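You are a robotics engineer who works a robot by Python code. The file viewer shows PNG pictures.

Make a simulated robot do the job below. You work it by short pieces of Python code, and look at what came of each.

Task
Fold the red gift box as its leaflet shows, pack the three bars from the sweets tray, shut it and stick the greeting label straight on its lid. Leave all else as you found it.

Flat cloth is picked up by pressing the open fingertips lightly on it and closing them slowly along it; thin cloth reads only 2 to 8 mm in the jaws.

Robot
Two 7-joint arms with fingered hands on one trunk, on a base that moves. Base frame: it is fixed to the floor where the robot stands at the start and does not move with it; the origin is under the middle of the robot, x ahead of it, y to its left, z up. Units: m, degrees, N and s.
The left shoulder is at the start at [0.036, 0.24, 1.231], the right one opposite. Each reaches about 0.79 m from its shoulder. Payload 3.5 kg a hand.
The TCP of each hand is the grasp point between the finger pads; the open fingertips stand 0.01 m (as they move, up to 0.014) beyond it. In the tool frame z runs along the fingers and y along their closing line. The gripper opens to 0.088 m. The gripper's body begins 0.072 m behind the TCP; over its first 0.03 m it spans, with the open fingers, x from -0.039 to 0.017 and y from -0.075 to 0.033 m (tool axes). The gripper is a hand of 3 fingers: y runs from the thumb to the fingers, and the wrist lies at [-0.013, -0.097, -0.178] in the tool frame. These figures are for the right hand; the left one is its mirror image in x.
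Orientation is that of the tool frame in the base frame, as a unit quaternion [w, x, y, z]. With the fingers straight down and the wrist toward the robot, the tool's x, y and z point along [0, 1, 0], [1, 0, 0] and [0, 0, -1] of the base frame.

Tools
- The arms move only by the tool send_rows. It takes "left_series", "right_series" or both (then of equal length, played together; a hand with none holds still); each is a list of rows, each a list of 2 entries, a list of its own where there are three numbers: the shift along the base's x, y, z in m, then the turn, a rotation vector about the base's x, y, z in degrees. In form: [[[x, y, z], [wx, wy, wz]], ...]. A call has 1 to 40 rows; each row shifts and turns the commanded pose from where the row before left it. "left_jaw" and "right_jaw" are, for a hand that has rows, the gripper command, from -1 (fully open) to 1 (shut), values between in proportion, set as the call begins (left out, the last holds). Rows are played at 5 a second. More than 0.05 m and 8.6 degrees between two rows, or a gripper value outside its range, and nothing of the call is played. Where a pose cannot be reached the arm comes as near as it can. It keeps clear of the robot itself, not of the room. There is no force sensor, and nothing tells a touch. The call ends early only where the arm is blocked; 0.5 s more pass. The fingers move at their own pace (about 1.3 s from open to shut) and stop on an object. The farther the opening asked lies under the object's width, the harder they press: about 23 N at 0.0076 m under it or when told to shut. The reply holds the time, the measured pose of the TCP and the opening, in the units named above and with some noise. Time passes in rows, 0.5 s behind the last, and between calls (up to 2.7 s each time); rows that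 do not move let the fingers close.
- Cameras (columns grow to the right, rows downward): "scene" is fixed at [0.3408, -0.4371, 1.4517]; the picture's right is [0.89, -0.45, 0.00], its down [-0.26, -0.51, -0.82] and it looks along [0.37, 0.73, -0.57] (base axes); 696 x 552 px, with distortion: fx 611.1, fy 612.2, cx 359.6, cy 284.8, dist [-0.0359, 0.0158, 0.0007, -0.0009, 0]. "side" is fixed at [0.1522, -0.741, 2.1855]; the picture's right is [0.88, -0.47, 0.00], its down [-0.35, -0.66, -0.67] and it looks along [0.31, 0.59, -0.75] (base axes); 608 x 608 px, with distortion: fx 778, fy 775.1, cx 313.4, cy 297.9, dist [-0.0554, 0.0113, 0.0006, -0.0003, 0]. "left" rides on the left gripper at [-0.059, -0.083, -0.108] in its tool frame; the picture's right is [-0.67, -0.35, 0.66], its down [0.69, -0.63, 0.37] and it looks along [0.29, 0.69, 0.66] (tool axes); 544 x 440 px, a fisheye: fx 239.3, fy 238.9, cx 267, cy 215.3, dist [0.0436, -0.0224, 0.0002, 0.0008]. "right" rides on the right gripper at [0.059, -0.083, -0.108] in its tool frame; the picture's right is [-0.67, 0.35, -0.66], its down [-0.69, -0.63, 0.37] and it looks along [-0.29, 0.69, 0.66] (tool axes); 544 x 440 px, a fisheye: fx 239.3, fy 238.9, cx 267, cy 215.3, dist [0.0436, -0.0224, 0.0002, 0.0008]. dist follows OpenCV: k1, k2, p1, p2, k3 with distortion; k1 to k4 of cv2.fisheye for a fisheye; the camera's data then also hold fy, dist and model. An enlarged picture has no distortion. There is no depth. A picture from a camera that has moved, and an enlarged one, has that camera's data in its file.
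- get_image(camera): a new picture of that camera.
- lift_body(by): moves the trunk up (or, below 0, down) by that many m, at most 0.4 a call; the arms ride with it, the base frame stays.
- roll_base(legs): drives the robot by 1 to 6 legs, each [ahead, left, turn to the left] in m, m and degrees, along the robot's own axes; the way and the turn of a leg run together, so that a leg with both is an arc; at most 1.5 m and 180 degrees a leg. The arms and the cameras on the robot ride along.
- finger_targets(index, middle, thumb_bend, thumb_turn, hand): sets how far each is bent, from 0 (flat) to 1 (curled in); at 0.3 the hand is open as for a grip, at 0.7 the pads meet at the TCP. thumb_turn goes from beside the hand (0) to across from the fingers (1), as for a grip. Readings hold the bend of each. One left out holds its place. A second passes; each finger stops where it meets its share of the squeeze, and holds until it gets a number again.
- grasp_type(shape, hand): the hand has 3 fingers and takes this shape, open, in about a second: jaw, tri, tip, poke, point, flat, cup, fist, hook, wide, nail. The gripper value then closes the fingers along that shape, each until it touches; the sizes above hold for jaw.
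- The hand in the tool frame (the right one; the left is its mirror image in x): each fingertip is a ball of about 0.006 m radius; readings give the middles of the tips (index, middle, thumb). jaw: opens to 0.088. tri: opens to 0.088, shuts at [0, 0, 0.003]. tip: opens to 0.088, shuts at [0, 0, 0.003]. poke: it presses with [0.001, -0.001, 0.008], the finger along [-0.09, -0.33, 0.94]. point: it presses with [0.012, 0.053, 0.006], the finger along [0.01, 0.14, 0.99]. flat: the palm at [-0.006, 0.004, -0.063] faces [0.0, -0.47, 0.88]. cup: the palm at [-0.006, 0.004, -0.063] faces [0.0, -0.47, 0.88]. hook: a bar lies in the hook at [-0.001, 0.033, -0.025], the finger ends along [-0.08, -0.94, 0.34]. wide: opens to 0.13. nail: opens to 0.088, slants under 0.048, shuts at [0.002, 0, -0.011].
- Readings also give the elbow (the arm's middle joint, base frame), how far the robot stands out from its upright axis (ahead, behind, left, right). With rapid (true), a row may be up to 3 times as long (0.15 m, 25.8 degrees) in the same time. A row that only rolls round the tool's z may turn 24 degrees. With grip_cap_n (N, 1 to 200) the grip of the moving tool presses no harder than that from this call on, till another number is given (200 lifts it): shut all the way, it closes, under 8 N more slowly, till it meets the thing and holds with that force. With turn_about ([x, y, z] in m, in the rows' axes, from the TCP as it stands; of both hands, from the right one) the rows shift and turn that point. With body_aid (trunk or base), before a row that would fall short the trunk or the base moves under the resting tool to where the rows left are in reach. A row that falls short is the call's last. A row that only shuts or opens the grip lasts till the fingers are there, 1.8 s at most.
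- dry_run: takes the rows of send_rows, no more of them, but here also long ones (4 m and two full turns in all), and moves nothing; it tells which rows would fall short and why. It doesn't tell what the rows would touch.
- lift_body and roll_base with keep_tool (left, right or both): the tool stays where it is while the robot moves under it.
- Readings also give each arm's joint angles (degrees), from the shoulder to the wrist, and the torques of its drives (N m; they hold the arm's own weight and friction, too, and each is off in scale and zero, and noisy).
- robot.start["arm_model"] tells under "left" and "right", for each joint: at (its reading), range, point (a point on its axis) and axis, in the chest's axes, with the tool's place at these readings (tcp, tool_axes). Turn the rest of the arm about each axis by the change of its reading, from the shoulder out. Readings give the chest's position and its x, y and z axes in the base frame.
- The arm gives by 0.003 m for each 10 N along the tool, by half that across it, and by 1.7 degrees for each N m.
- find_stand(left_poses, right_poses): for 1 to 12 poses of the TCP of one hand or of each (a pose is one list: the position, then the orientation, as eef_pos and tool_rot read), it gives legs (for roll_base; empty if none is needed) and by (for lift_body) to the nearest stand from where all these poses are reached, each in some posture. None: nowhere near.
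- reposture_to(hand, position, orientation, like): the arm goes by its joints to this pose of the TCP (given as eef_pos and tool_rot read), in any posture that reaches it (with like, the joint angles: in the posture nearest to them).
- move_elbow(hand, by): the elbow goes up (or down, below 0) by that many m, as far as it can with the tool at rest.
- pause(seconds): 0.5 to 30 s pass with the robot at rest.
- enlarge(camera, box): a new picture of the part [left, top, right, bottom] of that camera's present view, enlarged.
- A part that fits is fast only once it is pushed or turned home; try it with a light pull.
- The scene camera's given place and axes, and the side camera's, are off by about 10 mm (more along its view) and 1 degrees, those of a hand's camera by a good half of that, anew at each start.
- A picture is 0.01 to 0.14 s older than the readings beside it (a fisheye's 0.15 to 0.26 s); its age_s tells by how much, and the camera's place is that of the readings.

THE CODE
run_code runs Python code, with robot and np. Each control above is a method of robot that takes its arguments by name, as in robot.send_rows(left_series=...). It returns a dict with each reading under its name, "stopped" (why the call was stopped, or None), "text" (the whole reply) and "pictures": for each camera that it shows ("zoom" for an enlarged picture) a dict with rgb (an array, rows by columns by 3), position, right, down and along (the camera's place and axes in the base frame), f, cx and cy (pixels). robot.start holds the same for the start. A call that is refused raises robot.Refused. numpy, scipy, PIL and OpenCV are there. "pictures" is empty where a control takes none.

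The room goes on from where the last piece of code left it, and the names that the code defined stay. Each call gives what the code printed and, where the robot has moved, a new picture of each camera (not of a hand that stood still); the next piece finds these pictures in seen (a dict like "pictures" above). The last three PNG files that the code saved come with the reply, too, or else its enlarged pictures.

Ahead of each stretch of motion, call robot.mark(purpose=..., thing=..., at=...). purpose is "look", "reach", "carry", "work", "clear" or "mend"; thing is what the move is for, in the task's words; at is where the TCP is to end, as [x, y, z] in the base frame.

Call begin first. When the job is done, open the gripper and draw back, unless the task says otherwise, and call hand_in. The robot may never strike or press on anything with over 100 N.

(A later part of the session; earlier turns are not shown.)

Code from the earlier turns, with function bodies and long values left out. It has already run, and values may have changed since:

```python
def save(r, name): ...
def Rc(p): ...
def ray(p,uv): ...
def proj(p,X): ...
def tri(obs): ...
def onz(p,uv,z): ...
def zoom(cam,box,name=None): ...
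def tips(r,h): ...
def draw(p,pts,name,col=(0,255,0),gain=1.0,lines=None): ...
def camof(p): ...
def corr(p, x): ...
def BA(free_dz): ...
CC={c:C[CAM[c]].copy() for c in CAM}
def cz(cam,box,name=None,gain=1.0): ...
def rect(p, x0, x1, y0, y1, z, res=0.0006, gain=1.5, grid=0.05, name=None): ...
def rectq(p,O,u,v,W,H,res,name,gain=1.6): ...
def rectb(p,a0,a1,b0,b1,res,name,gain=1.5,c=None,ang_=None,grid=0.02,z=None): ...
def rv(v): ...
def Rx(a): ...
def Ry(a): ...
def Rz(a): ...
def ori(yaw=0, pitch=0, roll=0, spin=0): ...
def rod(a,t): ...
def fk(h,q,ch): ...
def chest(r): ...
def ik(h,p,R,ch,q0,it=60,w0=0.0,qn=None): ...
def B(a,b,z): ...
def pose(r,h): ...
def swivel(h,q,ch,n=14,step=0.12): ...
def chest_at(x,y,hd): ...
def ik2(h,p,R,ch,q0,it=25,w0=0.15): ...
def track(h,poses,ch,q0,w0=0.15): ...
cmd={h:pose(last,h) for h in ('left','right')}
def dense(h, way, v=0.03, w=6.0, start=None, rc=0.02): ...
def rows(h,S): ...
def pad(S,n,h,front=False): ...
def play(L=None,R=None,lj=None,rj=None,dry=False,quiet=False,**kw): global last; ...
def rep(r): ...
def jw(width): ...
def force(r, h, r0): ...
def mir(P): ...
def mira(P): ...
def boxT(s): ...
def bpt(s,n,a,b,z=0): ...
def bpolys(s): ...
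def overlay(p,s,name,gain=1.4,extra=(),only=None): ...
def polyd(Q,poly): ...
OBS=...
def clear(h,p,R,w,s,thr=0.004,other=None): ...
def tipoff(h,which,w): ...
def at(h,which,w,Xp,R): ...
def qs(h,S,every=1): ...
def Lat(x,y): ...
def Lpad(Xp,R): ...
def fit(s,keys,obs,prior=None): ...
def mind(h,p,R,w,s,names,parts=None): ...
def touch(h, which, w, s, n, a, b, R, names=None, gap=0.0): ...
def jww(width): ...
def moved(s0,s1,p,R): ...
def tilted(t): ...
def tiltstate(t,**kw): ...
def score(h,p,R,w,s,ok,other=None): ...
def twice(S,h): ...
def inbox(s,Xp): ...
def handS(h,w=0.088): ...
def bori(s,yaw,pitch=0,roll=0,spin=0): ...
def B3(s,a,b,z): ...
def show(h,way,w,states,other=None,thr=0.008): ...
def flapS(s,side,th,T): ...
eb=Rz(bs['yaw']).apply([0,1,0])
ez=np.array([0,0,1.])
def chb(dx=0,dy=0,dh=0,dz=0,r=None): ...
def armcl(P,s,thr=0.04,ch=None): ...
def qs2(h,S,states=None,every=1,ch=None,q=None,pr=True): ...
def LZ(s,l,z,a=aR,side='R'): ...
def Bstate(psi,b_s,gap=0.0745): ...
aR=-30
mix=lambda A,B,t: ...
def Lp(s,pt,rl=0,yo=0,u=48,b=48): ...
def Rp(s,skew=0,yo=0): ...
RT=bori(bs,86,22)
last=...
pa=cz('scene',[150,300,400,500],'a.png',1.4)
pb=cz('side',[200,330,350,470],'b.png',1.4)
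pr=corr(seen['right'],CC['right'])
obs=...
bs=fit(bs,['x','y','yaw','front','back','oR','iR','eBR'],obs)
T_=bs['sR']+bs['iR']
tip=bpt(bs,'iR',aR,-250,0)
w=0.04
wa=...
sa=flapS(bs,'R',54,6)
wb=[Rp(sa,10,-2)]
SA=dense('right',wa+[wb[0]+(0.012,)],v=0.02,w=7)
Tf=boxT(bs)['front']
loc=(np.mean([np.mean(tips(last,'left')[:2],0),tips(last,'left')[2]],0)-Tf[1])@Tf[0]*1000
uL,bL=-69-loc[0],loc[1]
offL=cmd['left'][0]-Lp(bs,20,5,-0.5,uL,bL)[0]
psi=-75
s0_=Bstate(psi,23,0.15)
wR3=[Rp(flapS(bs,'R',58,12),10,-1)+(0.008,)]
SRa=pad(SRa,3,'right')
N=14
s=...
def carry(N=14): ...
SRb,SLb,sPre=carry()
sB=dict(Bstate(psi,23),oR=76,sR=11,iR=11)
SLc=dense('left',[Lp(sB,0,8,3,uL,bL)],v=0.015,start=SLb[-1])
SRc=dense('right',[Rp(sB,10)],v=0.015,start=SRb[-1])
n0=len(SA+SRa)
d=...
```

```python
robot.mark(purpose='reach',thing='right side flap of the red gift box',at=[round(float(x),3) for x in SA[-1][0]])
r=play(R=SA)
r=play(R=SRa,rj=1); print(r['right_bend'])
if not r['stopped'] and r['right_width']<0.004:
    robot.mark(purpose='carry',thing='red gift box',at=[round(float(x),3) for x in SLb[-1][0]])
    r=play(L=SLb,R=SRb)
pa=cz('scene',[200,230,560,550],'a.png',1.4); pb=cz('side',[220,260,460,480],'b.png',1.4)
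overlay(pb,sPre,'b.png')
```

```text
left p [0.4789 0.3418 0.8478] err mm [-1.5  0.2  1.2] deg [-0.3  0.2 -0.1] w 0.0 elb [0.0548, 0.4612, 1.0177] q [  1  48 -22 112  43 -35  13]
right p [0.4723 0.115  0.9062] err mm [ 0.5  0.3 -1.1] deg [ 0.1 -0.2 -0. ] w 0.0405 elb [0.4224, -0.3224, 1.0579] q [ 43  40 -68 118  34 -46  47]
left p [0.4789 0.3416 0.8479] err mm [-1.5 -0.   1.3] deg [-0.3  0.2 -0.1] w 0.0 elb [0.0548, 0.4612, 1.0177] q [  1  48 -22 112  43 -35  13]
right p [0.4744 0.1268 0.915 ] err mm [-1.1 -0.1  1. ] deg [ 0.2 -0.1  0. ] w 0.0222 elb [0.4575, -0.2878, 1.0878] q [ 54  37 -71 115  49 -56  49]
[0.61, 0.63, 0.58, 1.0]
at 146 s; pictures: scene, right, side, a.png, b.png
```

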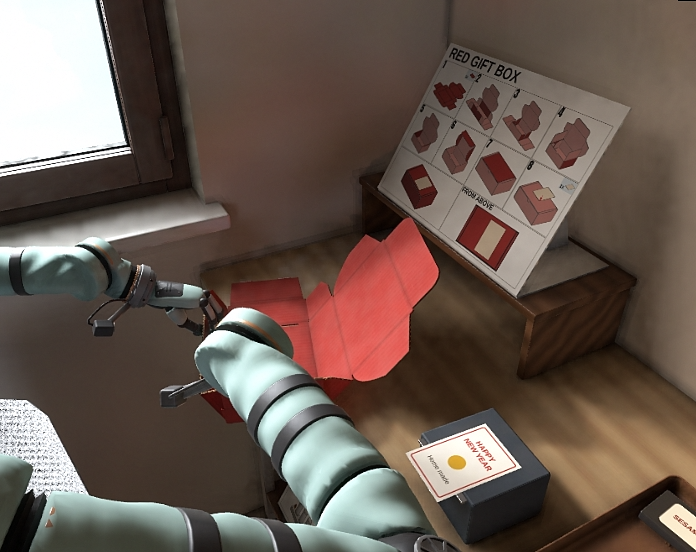

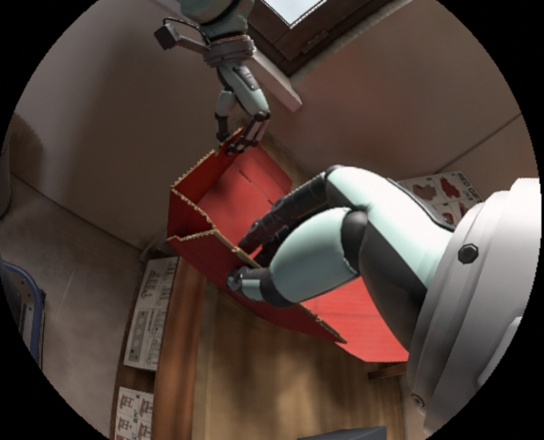

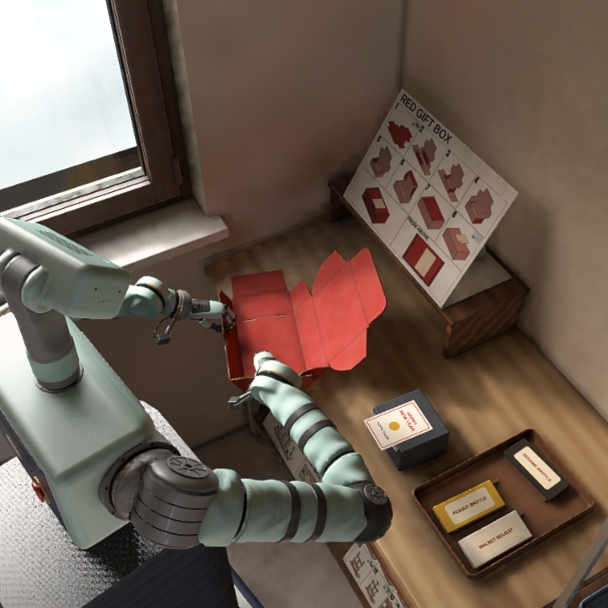

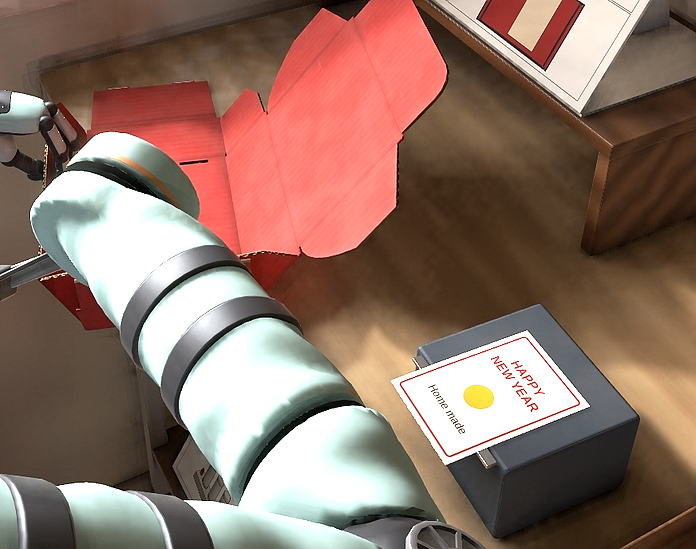

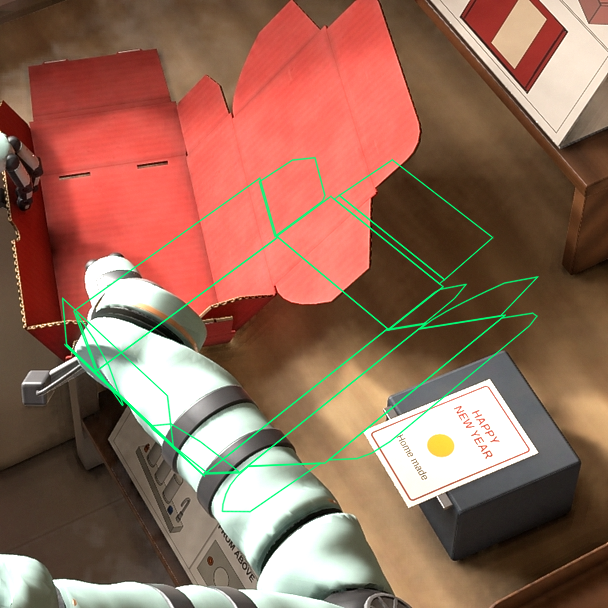

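```python
robot.mark(purpose='carry',thing='red gift box',at=[round(float(x),3) for x in SLb[-1][0]])
r=play(L=SLb,R=SRb)
pa=cz('scene',[200,230,560,550],'a.png',1.4); pb=cz('side',[220,260,460,480],'b.png',1.4)
overlay(pb,sPre,'b.png')
```

```text
left p [0.6128 0.2275 0.8513] err mm [-1.4 -0.7  0.5] deg [-0.3  0.1 -0.1] w 0.0009 elb [0.2929, 0.4111, 1.0655] q [ 48  34 -46  69 105 -65 -47]
right p [0.4575 0.1315 0.9221] err mm [-0.   0.1 -0.8] deg [-0.2  0.   0.2] w 0.0013 elb [0.4743, -0.1739, 1.115] q [  67   19  -75  108   78 -118  134]
at 150 s; pictures: scene, right, left, side, a.png, b.png
```

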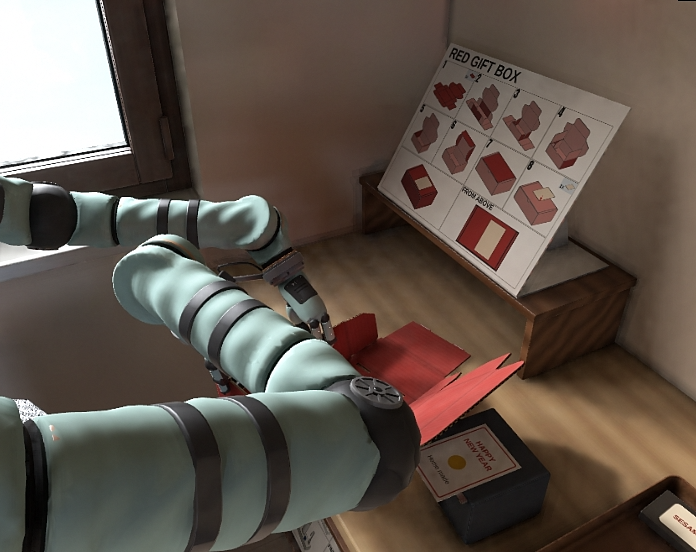

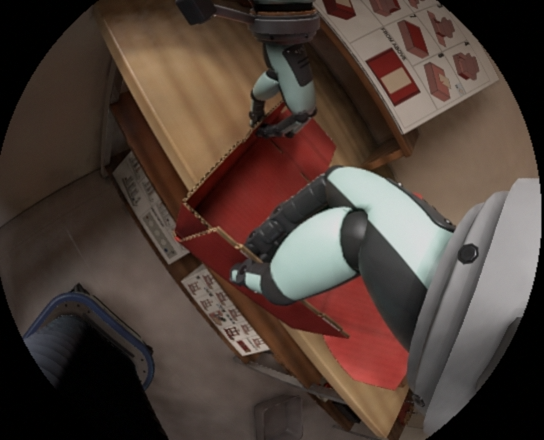

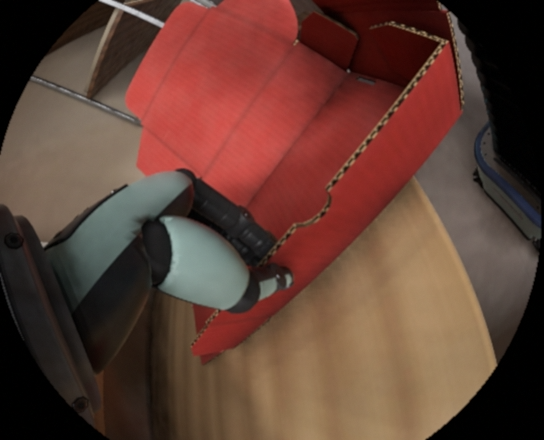

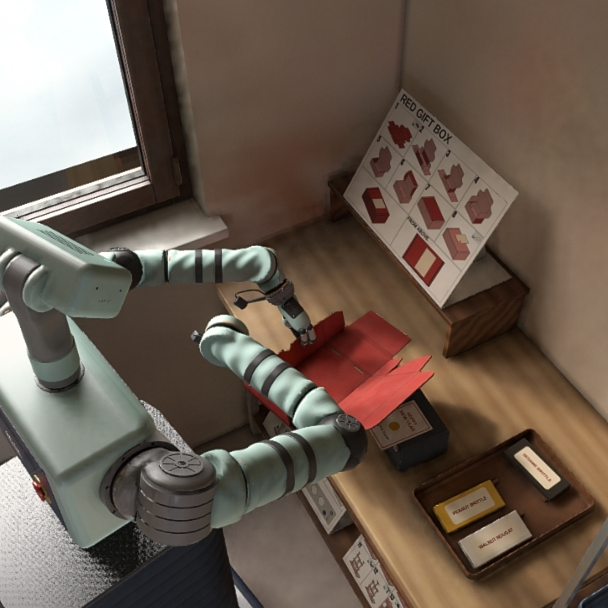

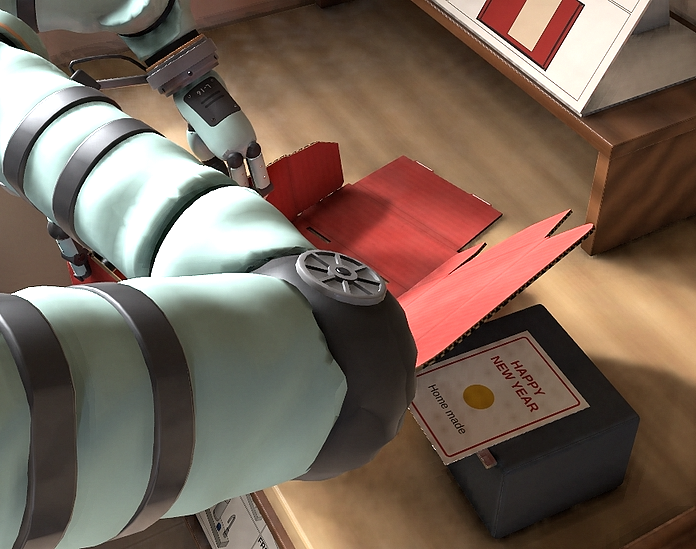

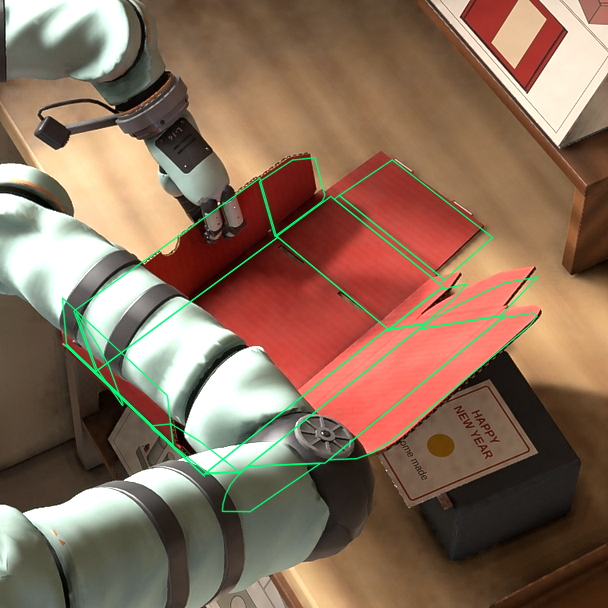

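```python
pl=corr(seen['left'],CC['left']); pr=corr(seen['right'],CC['right'])
obs=[(pb,'iL',(-63,247.5,1.35),(383,152)),(pb,'iL',(63,247.5,1.35),(487,226)),(pb,'dL',(244,156,0),(534,267)),(pb,'eBL',(119,168,0),(461,273)),(pb,'eFL',(-119,168,0),(308,155)),(pb,'floor',(-36.5,100.5,1.35),(296,259)),
(pa,'iL',(-63,247.5,1.35),(403,156)),(pa,'iL',(63,247.5,1.35),(501,213)),(pa,'dL',(244,156,0),(571,209)),(pa,'eBL',(119,168,0),(486,243)),(pa,'eFL',(-119,168,0),(337,143)),(pa,'floor',(-36.5,100.5,1.35),(320,234)),
(pl,'front',(-137,-105.7,0),(446,42)),(pl,'floor',(36.5,-100.5,1.35),(367,81)),(pr,'iR',(63,-247.5,0),(348,337)),(pr,'iR',(-63,-247.5,0),(216,229)),(pr,'oR',(-70.5,-175,0),(177,238)),(pr,'front',(-137,-105.7,0),(185,203))]
bs=fit(dict(sPre),['x','y','yaw','front','back','oR','iR'],obs); print({k:round(v,4) for k,v in sPre.items()})
T_=bs['sR']+bs['iR']; bs['sR']=bs['iR']=T_/2
def pin(h,n,s=None):
    s=s or bs; Tf=boxT(s)[n]; t=tips(last,h); return np.round((np.mean([np.mean(t[:2],0),t[2]],0)-Tf[1])@Tf[0]*1000,1)
print(T_,pin('left','front'),pin('right','iR'))
overlay(pl,bs,'o1.png')
```

```text
{'x': 0.5948, 'y': 0.1399, 'yaw': -73.1, 'front': 79.5, 'back': 50.4, 'oR': 69.6, 'iR': 5.6} res [-2 -1 -3  0  1 -1  0  1  3  0 -5 -4  1  0  2  1  0  0  0  1  2  1 -2  2  1  1 -1  3  1  1  1  0 -2 -1  0  1]
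{'x': np.float64(0.5945), 'y': np.float64(0.1349), 'yaw': np.float64(-75.0), 'front': 71.0, 'eFR': 74.6333, 'eFL': 0, 'back': 50.8719, 'lid': 0, 'tilt': 0, 'roll': 0, 'z': 0.802, 'eBR': 71.2588, 'oR': 68, 'sR': 11.0, 'iR': 11.0}
16.618037548591122 [-117.5   44.6   -1.3] [ -31.1 -230.3   -2.4]
at 150 s; pictures: o1.png
```

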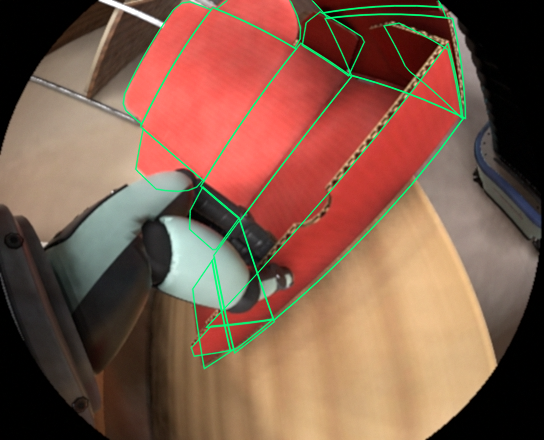

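```python
sU=dict(bs); sB=dict(Bstate(-78,22,0.0755),oR=78,sR=11,iR=11,front=88,back=86,eFR=84,eBR=84)
uL,bL=48.5,44.6
LB=Lp(sB,-1,8,1,uL,bL); RB=Rp(sB,10)
print(np.round(LB[0],4),np.round(RB[0],4),np.round(B3(sB,63,250,0),3))
n=8
SLc=[(cmd['left'][0]+(LB[0]-cmd['left'][0])*t,mix(cmd['left'][1],LB[1],t)) for t in [0.15,0.31,0.47,0.62,0.75,0.86,0.94,1]]
SRc=[(cmd['right'][0]+(RB[0]-cmd['right'][0])*t,mix(cmd['right'][1],RB[1],t)) for t in [0.15,0.31,0.47,0.62,0.75,0.86,0.94,1]]
qs2('right',SRc,sB,8)
robot.mark(purpose='work',thing='back wall of the red gift box, braced upright',at=[round(float(x),3) for x in LB[0]])
r=play(L=SLc,R=SRc)
pa=cz('scene',[260,260,580,550],'a.png',1.4); pb=cz('side',[240,280,460,480],'b.png',1.4)
overlay(pb,sB,'b.png'); pl=corr(robot.get_image(camera='left')['pictures']['left'],CC['left']); overlay(pl,sB,'c.png')
```

```text
[0.6449 0.1431 0.8532] [0.5023 0.0733 0.9256] [0.876 0.056 0.802]
7 [0.502 0.073 0.926] [  68   31  -72  106   87 -107  121] err 0.000 elb [ 0.49 -0.23  1.14] wr [0.48 0.05 1.13] {}
left p [0.6441 0.1412 0.8526] err mm [-0.8 -1.9 -0.6] deg [-0.3 -0.2  0.3] w 0.0 elb [0.3449, 0.3392, 1.0803] q [ 58  21 -51  57  99 -66 -43]
right p [0.5017 0.0719 0.9253] err mm [-0.6 -1.4 -0.3] deg [-0.2 -0.   0.1] w 0.0011 elb [0.4824, -0.2352, 1.1241] q [  65   31  -69  107   87 -112  122]
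at 152 s; pictures: scene, right, left, side, a.png, b.png, c.png
```

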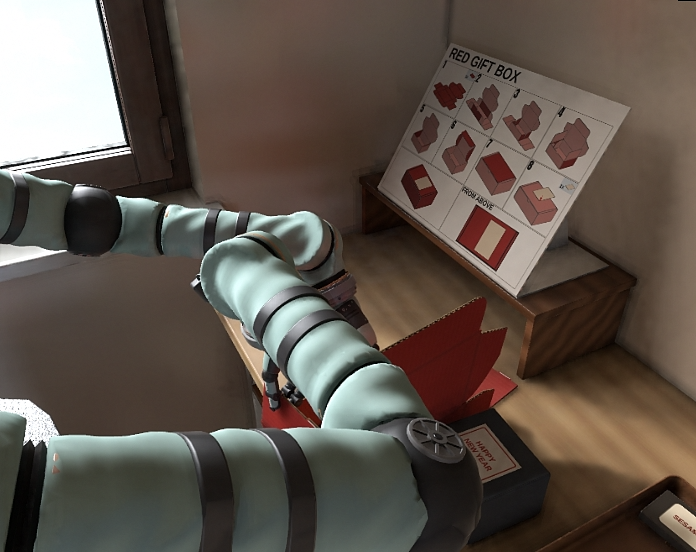

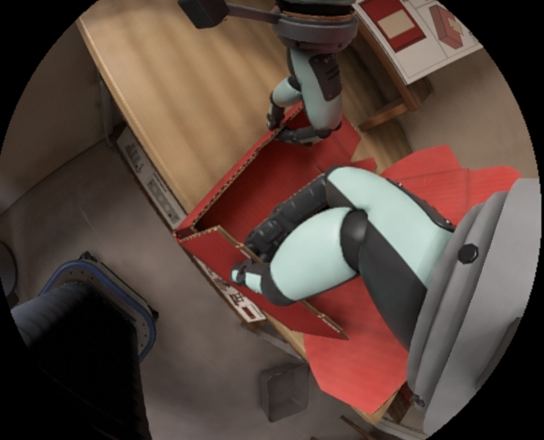

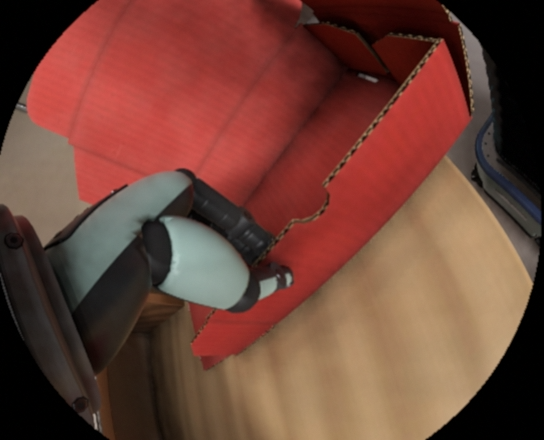

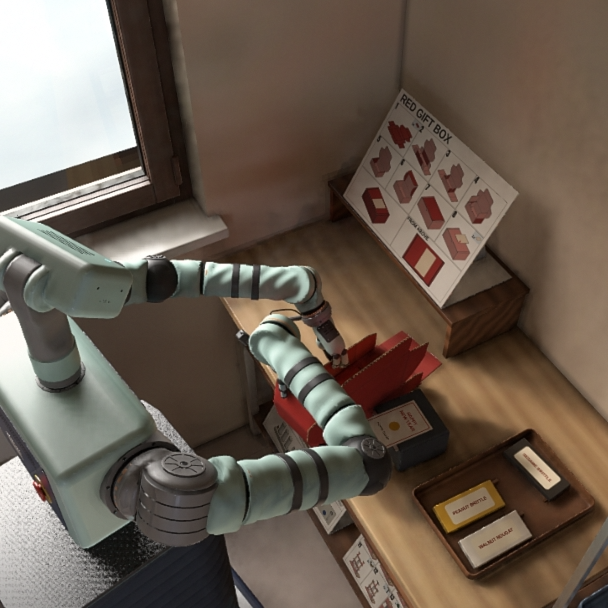

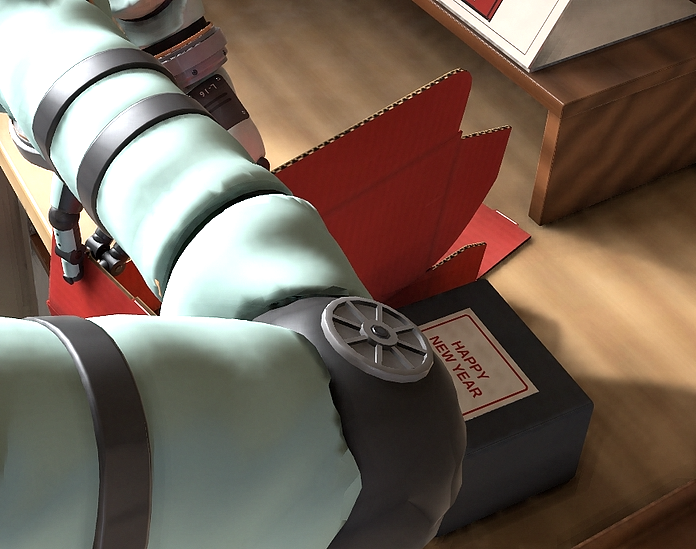

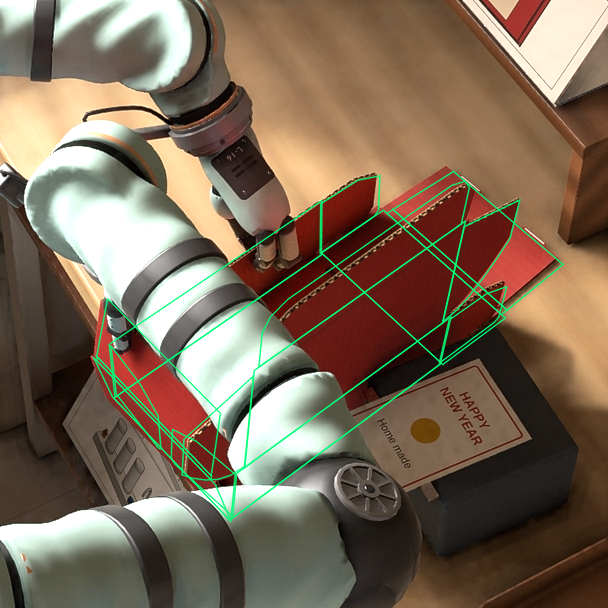

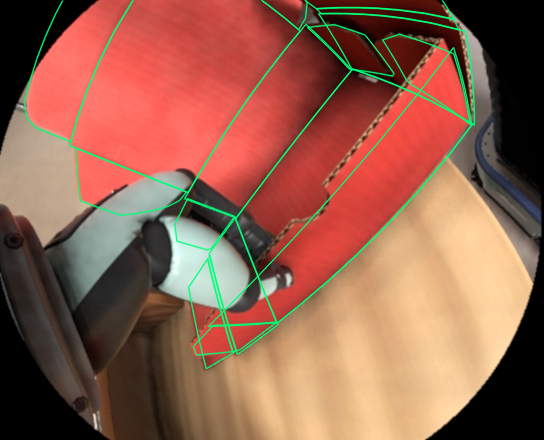

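```python
print('disp',np.round(onz(pb,(578,443),0.873),4),np.round(onz(pa,(592,401),0.873),4),np.round(onz(pa,(484,279),0.873),4),'label',np.round(onz(pb,(532,434),0.876),4),np.round(onz(pb,(402,501),0.876),4))
pr=corr(seen['right'],CC['right'])
obs=[(pb,'iL',(-63,247.5,1.35),(446,167)),(pb,'iL',(63,247.5,1.35),(559,260)),(pb,'dL',(244,156,0),(517,200)),(pb,'eBL',(119,168,0),(504,283)),(pb,'eFL',(-119,168,0),(375,175)),
(pa,'iL',(63,247.5,1.35),(531,237)),(pa,'dL',(244,156,0),(510,127)),(pa,'eBL',(119,168,0),(485,244)),
(pl,'front',(-137,-105.7,0),(442,40)),(pl,'floor',(36.5,-100.5,1.35),(369,78)),(pl,'eFR',(-119,-168,0),(375,44)),(pl,'eBR',(76,-168,0),(388,73)),(pl,'oR',(-70.5,-175,0),(461,25)),
(pr,'iR',(63,-247.5,0),(348,338)),(pr,'iR',(-63,-247.5,0),(218,226)),(pr,'oR',(-70.5,-175,0),(175,236))]
bs=fit(dict(sB),['x','y','yaw','front','back','lid','oR','iR','eFR','eBR'],obs)
T_=bs['sR']+bs['iR']; bs['sR']=bs['iR']=T_/2; print(T_,pin('left','front'),pin('right','iR'))
overlay(pl,bs,'c.png')
print([inbox(bs,t) for t in tips(last,'right')])
```

```text
disp [ 0.7573 -0.1229  0.873 ] [ 0.7557 -0.1243  0.873 ] [ 0.7598 -0.0104  0.873 ] label [ 0.7312 -0.1027  0.876 ] [ 0.6213 -0.106   0.876 ]
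{'x': 0.6165, 'y': 0.0665, 'yaw': -76.9, 'front': 93.1, 'back': 83.9, 'lid': 1.4, 'oR': 78.7, 'iR': 9.3, 'eFR': 87.6, 'eBR': 88.5} res [ 0  0 -2 -2  2 -1 -1  1  2  2  0  0  0  0  1  2  3  1  0  1  4  2  1  1  4  3  3  0  4  3  2  5]
20.267188308906817 [-117.9   44.8   -0. ] [ -30.4 -231.2   -1.9]
[array([ -36., -110.,  122.]), array([ -24., -110.,  119.]), array([ -31., -120.,  124.])]
at 152 s; pictures: c.png
```

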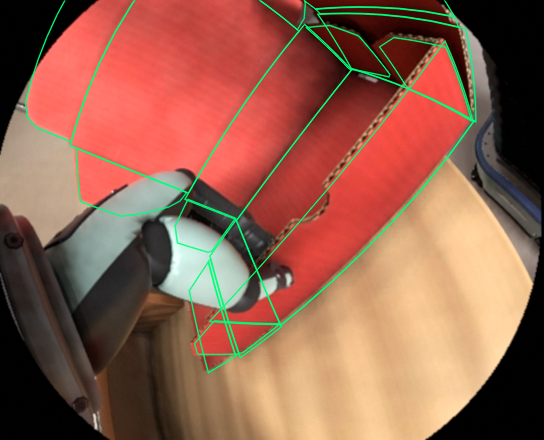

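```python
from scipy.optimize import minimize
def chain(x):
    th,s1_,s2_=np.radians(x); d=lambda a:np.array([-np.cos(a),np.sin(a)])
    P1=68*d(th); P2=P1+6.5*d(th+s1_); P3=P2+66*d(th+s1_+s2_); return np.zeros(2),P1,P2,P3
def sd(X,A,B,ext=False):
    u=(B-A)/np.linalg.norm(B-A); t=(X-A)@u; n=np.array([-u[1],u[0]]); return (X-A)@n,t   # >0: outer side
def equil(balls,x0,th0=35):
    def E(x):
        P=chain(x); e=0.5*0.167*np.radians(x[0]-th0)**2
        for s in x[1:]: e+=0.156*(0.275*np.radians(s)**2+np.radians(5)*np.radians(s))
        for X,kind in balls:
            A,B=(P[2],P[3]) if kind=='i' else (P[0],P[1]); d,t=sd(np.array(X,float),A,B); e+=0.5*3e-3*min(0,d-7.35)**2
        for Fp in [(1.4,65),(4,65),(4,40),(4,10)]:
            d,t=sd(np.array(Fp,float),P[2],P[3])
            if -3<t<66 and x.sum()>120: e+=0.5*1e-2*max(0,d+1.35)**2
        e+=0.5*0.05*max(0,x[0]-90.5)**2
        return e
    return minimize(E,x0,method='Nelder-Mead',options=dict(xatol=0.02,fatol=1e-8,maxiter=3000)).x
x=np.array([70,15,15.])
path=[(-13,122),(-8,114),(-2,104),(4,94),(11,85),(19,77),(27,70),(34,63),(37,56),(36,48)]
for X in path:
    x=equil([(X,'i')],x); P=chain(x); print(X,np.round(x),'dir %.0f'%x.sum(),'r %.0f'%sd(np.array(X,float),P[2],P[3])[1],'hinge',np.round(P[2]),'tip',np.round(P[3]))
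print('handover')
for X in [(28,61),(20,68),(12,75),(4,81),(-6,82),(-16,78)]:
    F_=(X[0]+44.4*np.cos(np.radians(20)),X[1]-44.4*np.sin(np.radians(20)))
    x=equil([(F_,'i')],x); P=chain(x); print(X,np.round(F_),np.round(x),'dir %.0f'%x.sum(),'r %.0f'%sd(np.array(F_),P[2],P[3])[1],'thumb gap %.0f'%(sd(np.array(X,float),P[2],P[3])[0]-7.35),'hinge',np.round(P[1]),np.round(P[2]))
```

```text
(-13, 122) [66. 25. 22.] dir 113 r 55 hinge [-28.  69.] tip [ -2. 130.]
(-8, 114) [69. 27. 23.] dir 118 r 46 hinge [-24.  70.] tip [  8. 128.]
(-2, 104) [74. 29. 23.] dir 126 r 35 hinge [-17.  72.] tip [ 22. 125.]
(4, 94) [86. 24. 16.] dir 127 r 20 hinge [-3. 74.] tip [ 37. 127.]
(11, 85) [91. 35. 20.] dir 146 r 12 hinge [ 4. 73.] tip [ 59. 110.]
(19, 77) [53. 61. 57.] dir 170 r 59 hinge [-38.  60.] tip [27. 71.]
(27, 70) [68. 59. 58.] dir 185 r 48 hinge [-22.  68.] tip [44. 63.]
(34, 63) [77. 60. 61.] dir 197 r 45 hinge [-11.  71.] tip [52. 51.]
(37, 56) [81. 63. 64.] dir 207 r 45 hinge [-6. 71.] tip [53. 41.]
(36, 48) [84. 67. 68.] dir 219 r 43 hinge [-1. 71.] tip [50. 29.]
handover
(28, 61) [70. 46.] [80. 61. 62.] dir 203 r 81 thumb gap -3 hinge [-12.  67.] [-7. 71.]
(20, 68) [62. 53.] [78. 60. 61.] dir 200 r 73 thumb gap -0 hinge [-14.  67.] [-9. 71.]
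(12, 75) [54. 60.] [75. 59. 60.] dir 195 r 67 thumb gap 3 hinge [-17.  66.] [-12.  70.]
(4, 81) [46. 66.] [72. 59. 59.] dir 189 r 63 thumb gap 7 hinge [-21.  65.] [-17.  70.]
(-6, 82) [36. 67.] [72. 59. 59.] dir 190 r 52 thumb gap 7 hinge [-21.  65.] [-17.  70.]
(-16, 78) [26. 63.] [79. 61. 62.] dir 202 r 35 thumb gap -4 hinge [-13.  67.] [-8. 71.]
at 152 s; pictures: none, as the robot has not moved
```

```python
sW=dict(bs,x=bs['x']+0.0008,y=bs['y']-0.0035,yaw=-77.5,front=89,back=87)
w=0.034
def TH(s,l,z,pt,w,which='thumb',a=None,side='R'):
    h='right' if side=='R' else 'left'
    return at(h,which,w,LZ(s,l,z,aR if a is None else a,side),bori(s,90 if side=='R' else -90,pt))
way=[TH(sW,-8,115,-17,w)+(0.008,),TH(sW,0,103,-12,w),TH(sW,5,92,-8,w),TH(sW,10,80,-8,w),TH(sW,19,73,-12,w),TH(sW,28,66,-17,w),TH(sW,34,58,-22,w),TH(sW,36,51,-26,w)]
LB2=(cmd['left'][0]+Rz(-77).apply([0.0005,0,0]),bori(sB,1,6,8))
for x,(th,T) in zip(way,[(68,50),(66,68),(60,90),(55,112),(64,118),(72,120),(79,124),(83,131)]):
    s=flapS(sW,'R',th,T); print(np.round(x[0],3),[inbox(s,x[0]+x[1].apply(tipoff('right',k,w))).astype(int).tolist() for k in('middle','thumb')],clear('right',x[0],x[1],w,s,0.006,other=(*LB2,0.003)))
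SR=dense('right',way,v=0.01,w=4); SL=dense('left',[LB2],w=2.5)
q=qs2('right',SR,sW,4)
```

```text
[0.521 0.072 0.913] [[-21, -71, 101], [-30, -115, 115]] {'thumb-iR': -1}
[0.529 0.074 0.903] [[-21, -62, 93], [-30, -107, 103]] {'thumb-iR': -2}
[0.534 0.075 0.894] [[-21, -56, 86], [-30, -102, 92]] {'thumb-iR': -3}
[0.539 0.076 0.882] [[-21, -51, 74], [-30, -97, 80]] {'thumb-iR': 0, 'HANDS middle-index': 48}
[0.548 0.078 0.873] [[-21, -43, 63], [-30, -88, 73]] {'thumb-iR': 1, 'HANDS middle-index': 40}
[0.556 0.08  0.864] [[-21, -35, 52], [-30, -79, 66]] {'thumb-iR': -1, 'HANDS index-index': 27}
[0.562 0.081 0.854] [[-21, -30, 41], [-30, -73, 58]] {'thumb-iR': -3, 'HANDS index-index': 19}
[0.563 0.082 0.846] [[-21, -29, 31], [-30, -71, 51]] {'thumb-iR': -2, 'HANDS palm-index': 15}
3 [0.527 0.074 0.906] [  63   30  -70  105   75 -106  117] err 0.000 elb [ 0.48 -0.24  1.11] wr [0.48 0.05 1.1 ] {}
7 [0.546 0.078 0.875] [  55   26  -66   99   65 -104  109] err 0.000 elb [ 0.46 -0.23  1.07] wr [0.49 0.05 1.07] {'tuck': 23}
11 [0.563 0.082 0.846] [  57   20  -61   79   77 -100   94] err 0.000 elb [ 0.46 -0.2   1.07] wr [0.56 0.07 1.05] {'lid': 12, 'dR': 18, 'tuck': -19}
at 152 s; pictures: none, as the robot has not moved
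```

```python
way=[TH(sW,-8,115,-16,w)+(0.008,),TH(sW,0,103,-10,w),TH(sW,5,92,-5,w),TH(sW,10,80,-3,w),TH(sW,19,73,-2,w),TH(sW,28,66,-2,w),TH(sW,33,59,-3,w),TH(sW,35,53,-4,w)]
SR=dense('right',way,v=0.009,w=4)
q=qs2('right',SR,sW,4); print(clear('right',*SR[-1],w,flapS(sW,'R',83,130),0.008,other=(*LB2,0.003)))
robot.mark(purpose='work',thing='right inner flap of the red gift box',at=[round(float(x),3) for x in SR[-1][0]])
r=play(L=SL,R=SR,rj=jw(w))
pa=cz('scene',[240,300,520,550],'a.png',1.4); pb=cz('side',[240,300,440,480],'b.png',1.4)
pl=corr(robot.get_image(camera='left')['pictures']['left'],CC['left']); overlay(pl,flapS(sW,'R',83,130),'c.png')
```

```text
3 [0.526 0.074 0.908] [  62   30  -70  106   74 -107  118] err 0.000 elb [ 0.48 -0.24  1.11] wr [0.47 0.05 1.1 ] {}
7 [0.543 0.077 0.881] [  52   27  -66  105   54 -107  113] err 0.000 elb [ 0.45 -0.24  1.06] wr [0.46 0.05 1.06] {}
11 [0.563 0.082 0.856] [  46   22  -59   96   48 -102  102] err 0.000 elb [ 0.43 -0.23  1.03] wr [0.48 0.05 1.04] {'lid': 35, 'dR': 18, 'tuck': 31}
{'thumb-iR': -2, 'HANDS middle-index': 30}
left p [0.6433 0.1404 0.8546] err mm [-1.7 -2.2  1.4] deg [-0.1 -0.1  0.1] w 0.0 elb [0.338, 0.3404, 1.0674] q [ 55  20 -46  55 105 -66 -52]
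right p [0.5625 0.0848 0.8684] err mm [-0.8  3.  12. ] deg [-0.4  2.7  0.3] w 0.0549 elb [0.4677, -0.2297, 1.0903] q [ 60  28 -73  97  60 -96 111]
at 156 s; pictures: scene, right, left, side, a.png, b.png, c.png
```

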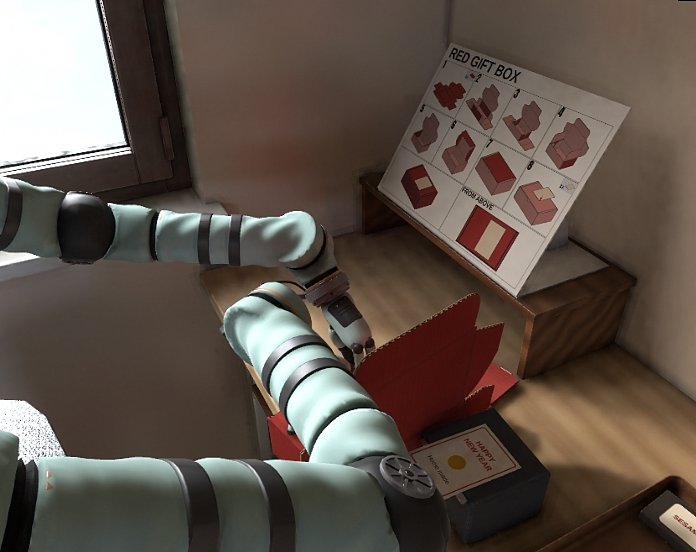

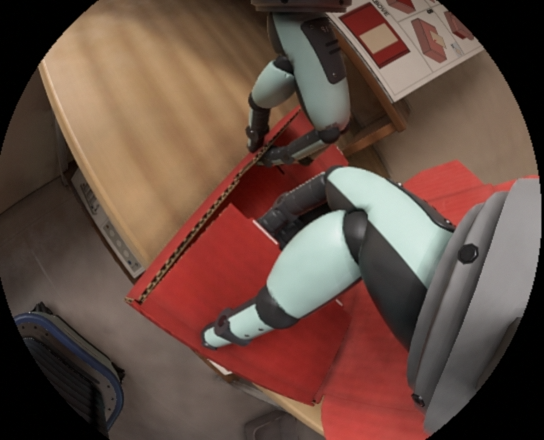

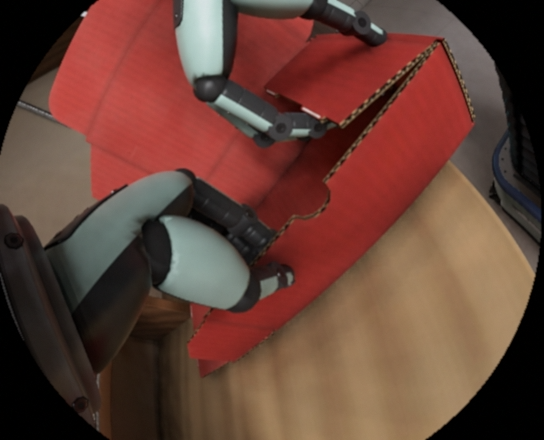

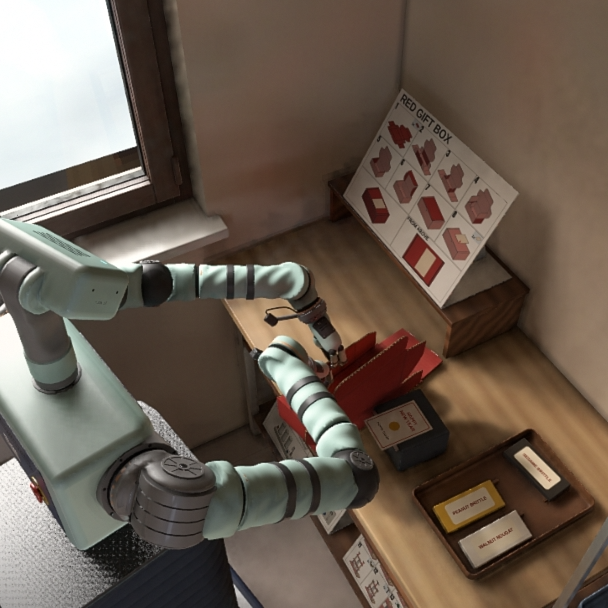

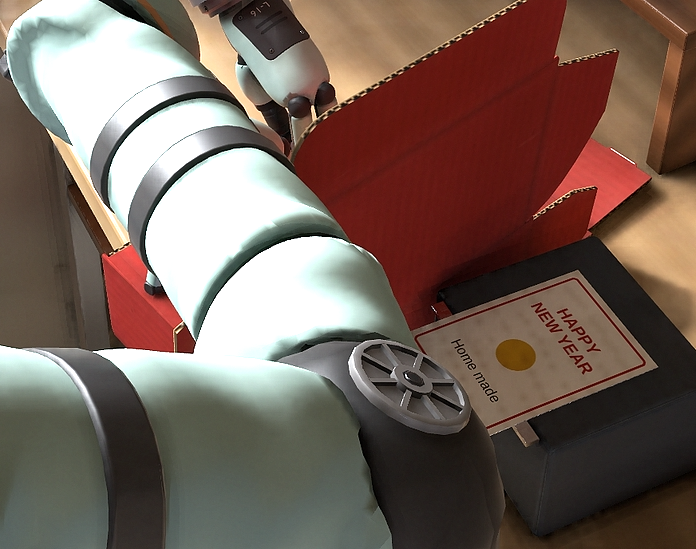

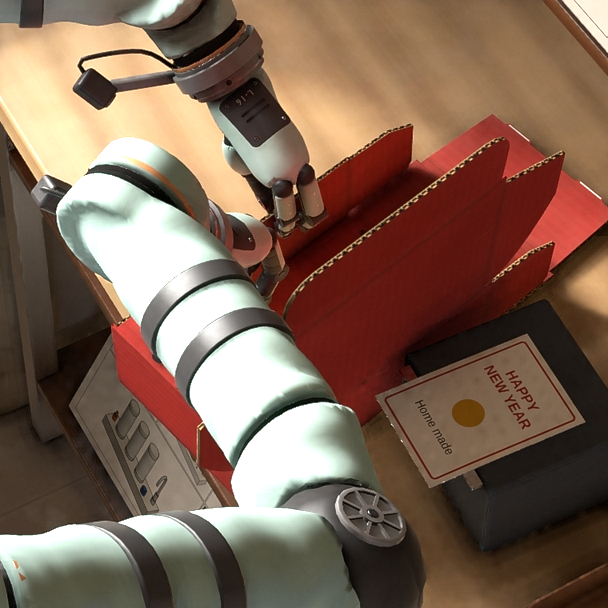

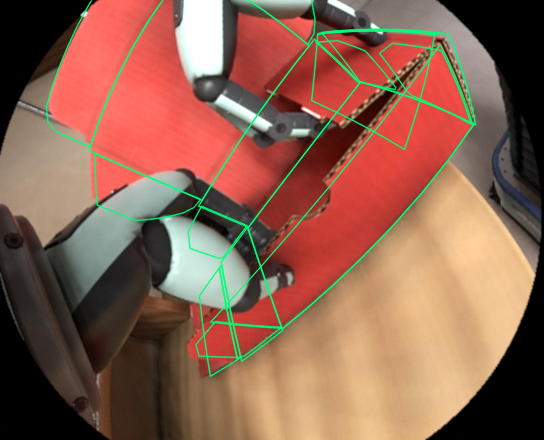

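```python
print(last['right_bend'],last['right_fingertips'],last['right_joint torques'])
pr=corr(seen['right'],CC['right'])
obs=[(pb,'iL',(-63,247.5,1.35),(493,115)),(pb,'dL',(244,156,0),(563,152)),(pb,'eBL',(119,168,0),(553,243)),(pb,'eFL',(-119,168,0),(411,125)),(pb,'oR',(-70.5,-175,0),(113,326)),
(pa,'iL',(63,247.5,1.35),(650,179)),(pa,'dL',(244,156,0),(618,50)),(pa,'eBL',(119,168,0),(595,187)),(pa,'oR',(-70.5,-175,0),(102,255)),
(pl,'front',(-137,-105.7,0),(440,44)),(pl,'iR',(-63,-247.5,0),(340,126)),(pl,'iR',(63,-247.5,0),(266,90)),(pl,'floor',(-69,-107,0),(474,121)),
(pr,'iR',(-63,-247.5,-1.35),(231,204)),(pr,'oR',(-70.5,-175,0),(126,299)),(pr,'iR',(66,-181.5,-1.35),(316,401))]
bs=fit(dict(flapS(sW,'R',88,90)),['x','y','yaw','front','back','oR','iR','roll'],obs)
print([inbox(bs,t) for t in tips(last,'right')],pin('left','front'))
overlay(pl,bs,'c.png'); overlay(pr,bs,'d.png')
```

```text
[0.54, 0.55, 0.36, 1.0] [[0.0055, 0.023, 0.0028], [-0.0095, 0.0225, 0.0031], [-0.0024, -0.0483, 0.0019]] [1.91, 3.78, -4.1, -3.82, -0.31, -0.45, -0.23]
{'x': 0.6186, 'y': 0.0692, 'yaw': -76.7, 'front': 92.8, 'back': 84.8, 'oR': 88.7, 'iR': 38.1, 'roll': 1.3} res [-3 -1  1 -1  0  1  2  2  1 -3 -1 -1 -1  1  0  2  2  0  1  4  5  0 -1 -2  4  9  0  0  4  3  1  0]
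[array([-33., -27.,  62.]), array([-18., -28.,  61.]), array([-26., -98.,  72.])] [-118.8   41.9    2.5]
at 156 s; pictures: c.png, d.png
```

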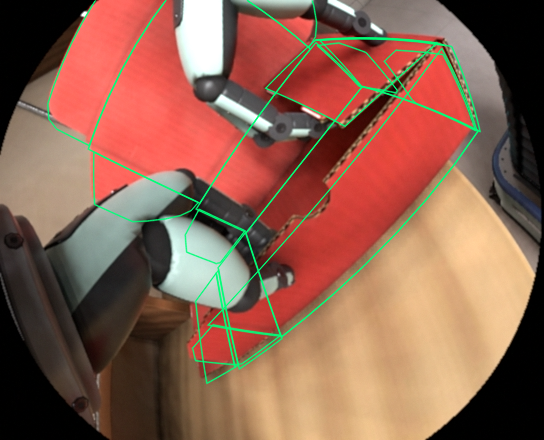

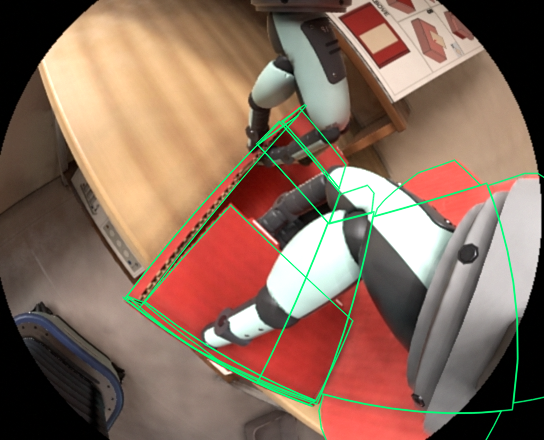

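```python
w=0.056
sW=dict(bs,roll=0,x=0.6175,y=0.067)
way=[TH(sW,26,78,-2,w)+(0.010,),TH(sW,29,76,-2,w)+(0.003,),TH(sW,31,66,-2,w),TH(sW,34,58,-3,w),TH(sW,35,54,-3,w)]
SR=dense('right',way,v=0.007,w=4)
for x in way: print(np.round(x[0],3),clear('right',x[0],x[1],w,None,0.008,other=(*pose(last,'left'),0.003)))
qs2('right',SR,sW,20)
robot.mark(purpose='mend',thing='right inner flap of the red gift box',at=[round(float(x),3) for x in SR[-1][0]])
r=play(R=SR,rj=jw(w)); print(r['right_bend'],[inbox(sW,t) for t in tips(last,'right')])
pb=cz('side',[240,300,440,480],'b.png',1.4)
```

```text
[0.565 0.085 0.882] {'HANDS middle-index': 20}
[0.568 0.086 0.88 ] {'HANDS middle-index': 18}
[0.57  0.087 0.87 ] {'HANDS middle-index': 17}
[0.573 0.087 0.861] {'HANDS middle-index': 14}
[0.574 0.088 0.857] {'HANDS middle-index': 14}
7 [0.574 0.088 0.857] [ 46  20 -57  93  46 -99  97] err 0.000 elb [ 0.42 -0.22  1.03] wr [0.49 0.06 1.04] {'lid': 36, 'dR': 18, 'tuck': 33}
left p [0.6453 0.1414 0.8528] err mm [ 0.3 -1.2 -0.4] deg [-0.1  0.   0.1] w 0.0 elb [0.3345, 0.3418, 1.07] q [ 55  20 -46  56 104 -66 -52]
right p [0.5741 0.0869 0.8585] err mm [ 0.2 -0.6  1.3] deg [-0.2  0.2  0.1] w 0.0528 elb [0.4636, -0.2262, 1.0831] q [ 59  27 -74  95  54 -93 110]
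[0.45, 0.45, 0.47, 0.99] [array([-34.,  -5.,  52.]), array([-21.,  -4.,  52.]), array([-29., -71.,  56.])]
at 158 s; pictures: scene, right, side, b.png
```

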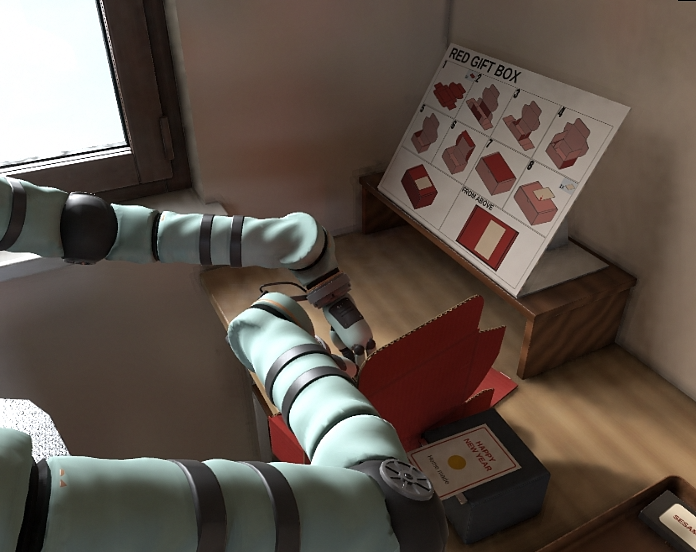

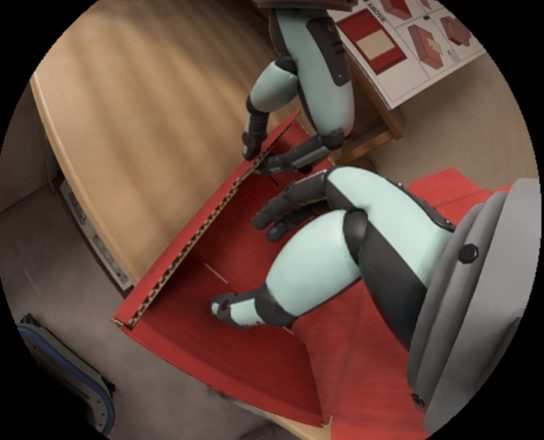

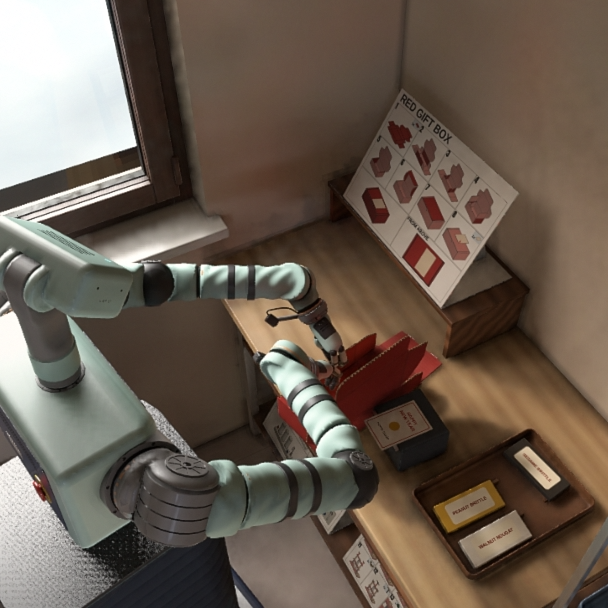

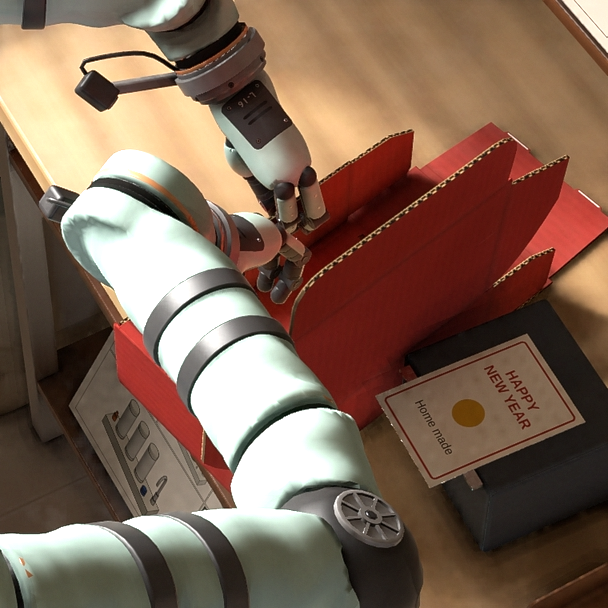

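```python
pl=corr(robot.get_image(camera='left')['pictures']['left'],CC['left']); overlay(pl,flapS(sW,'R',88,126),'c.png')
w1=0.006; w2=0.062
H1=[TH(sW,33,57,-4,ww) for ww in (0.046,0.033,0.020,0.009)]+dense('right',[TH(sW,41,69,-18,w1,'fingers')],v=0.008,w=4.5,start=TH(sW,33,57,-4,0.009))
H2=[TH(sW,40,70,-18,ww,'fingers') for ww in (0.017,0.030,0.043,0.056)]+[TH(sW,40,69,-15,w2,'fingers')]
H2+=dense('right',[TH(sW,41,60,-4,w2,'fingers'),TH(sW,42,54,2,w2,'fingers')],v=0.008,w=5,start=H2[-1])
qs2('right',H1+H2,sW,2)
print([inbox(sW,H1[-1][0]+H1[-1][1].apply(tipoff('right',k,w1))) for k in('middle','thumb')],[inbox(sW,H2[-1][0]+H2[-1][1].apply(tipoff('right',k,w2))) for k in('middle','thumb')])
```

```text
1 [0.561 0.084 0.86 ] [ 53  25 -68  97  53 -98 108] err 0.000 elb [ 0.45 -0.23  1.06] wr [0.48 0.05 1.04] {'dR': 30, 'tuck': 31}
3 [0.549 0.082 0.861] [  49   24  -63   99   51 -103  106] err 0.000 elb [ 0.44 -0.24  1.04] wr [0.47 0.05 1.05] {'dR': 28}
5 [0.544 0.081 0.869] [  49   22  -59   97   60 -108  104] err 0.000 elb [ 0.43 -0.23  1.04] wr [0.49 0.05 1.06] {'dR': 34, 'tuck': 33}
7 [0.538 0.081 0.877] [  51   21  -57   94   70 -111  103] err 0.000 elb [ 0.44 -0.22  1.05] wr [0.51 0.06 1.08] {'tuck': 23}
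9 [0.526 0.078 0.881] [  52   23  -59   98   72 -113  107] err 0.000 elb [ 0.45 -0.22  1.06] wr [0.49 0.06 1.08] {'tuck': 31}
11 [0.514 0.076 0.885] [  53   24  -61  101   74 -113  111] err 0.000 elb [ 0.45 -0.23  1.06] wr [0.48 0.05 1.08] {'tuck': 39}
13 [0.51  0.075 0.877] [  50   25  -64  106   64 -112  113] err 0.000 elb [ 0.44 -0.24  1.05] wr [0.45 0.05 1.07] {}
15 [0.51  0.075 0.865] [  44   24  -65  108   48 -111  113] err 0.000 elb [ 0.42 -0.24  1.02] wr [0.43 0.04 1.05] {}
16 [0.511 0.075 0.858] [  41   23  -65  108   40 -109  111] err 0.000 elb [ 0.4  -0.25  1.01] wr [0.41 0.04 1.03] {}
[array([-23., -66.,  69.]), array([-32., -83.,  75.])] [array([-23., -65.,  54.]), array([ -32., -139.,   51.])]
at 158 s; pictures: c.png
```

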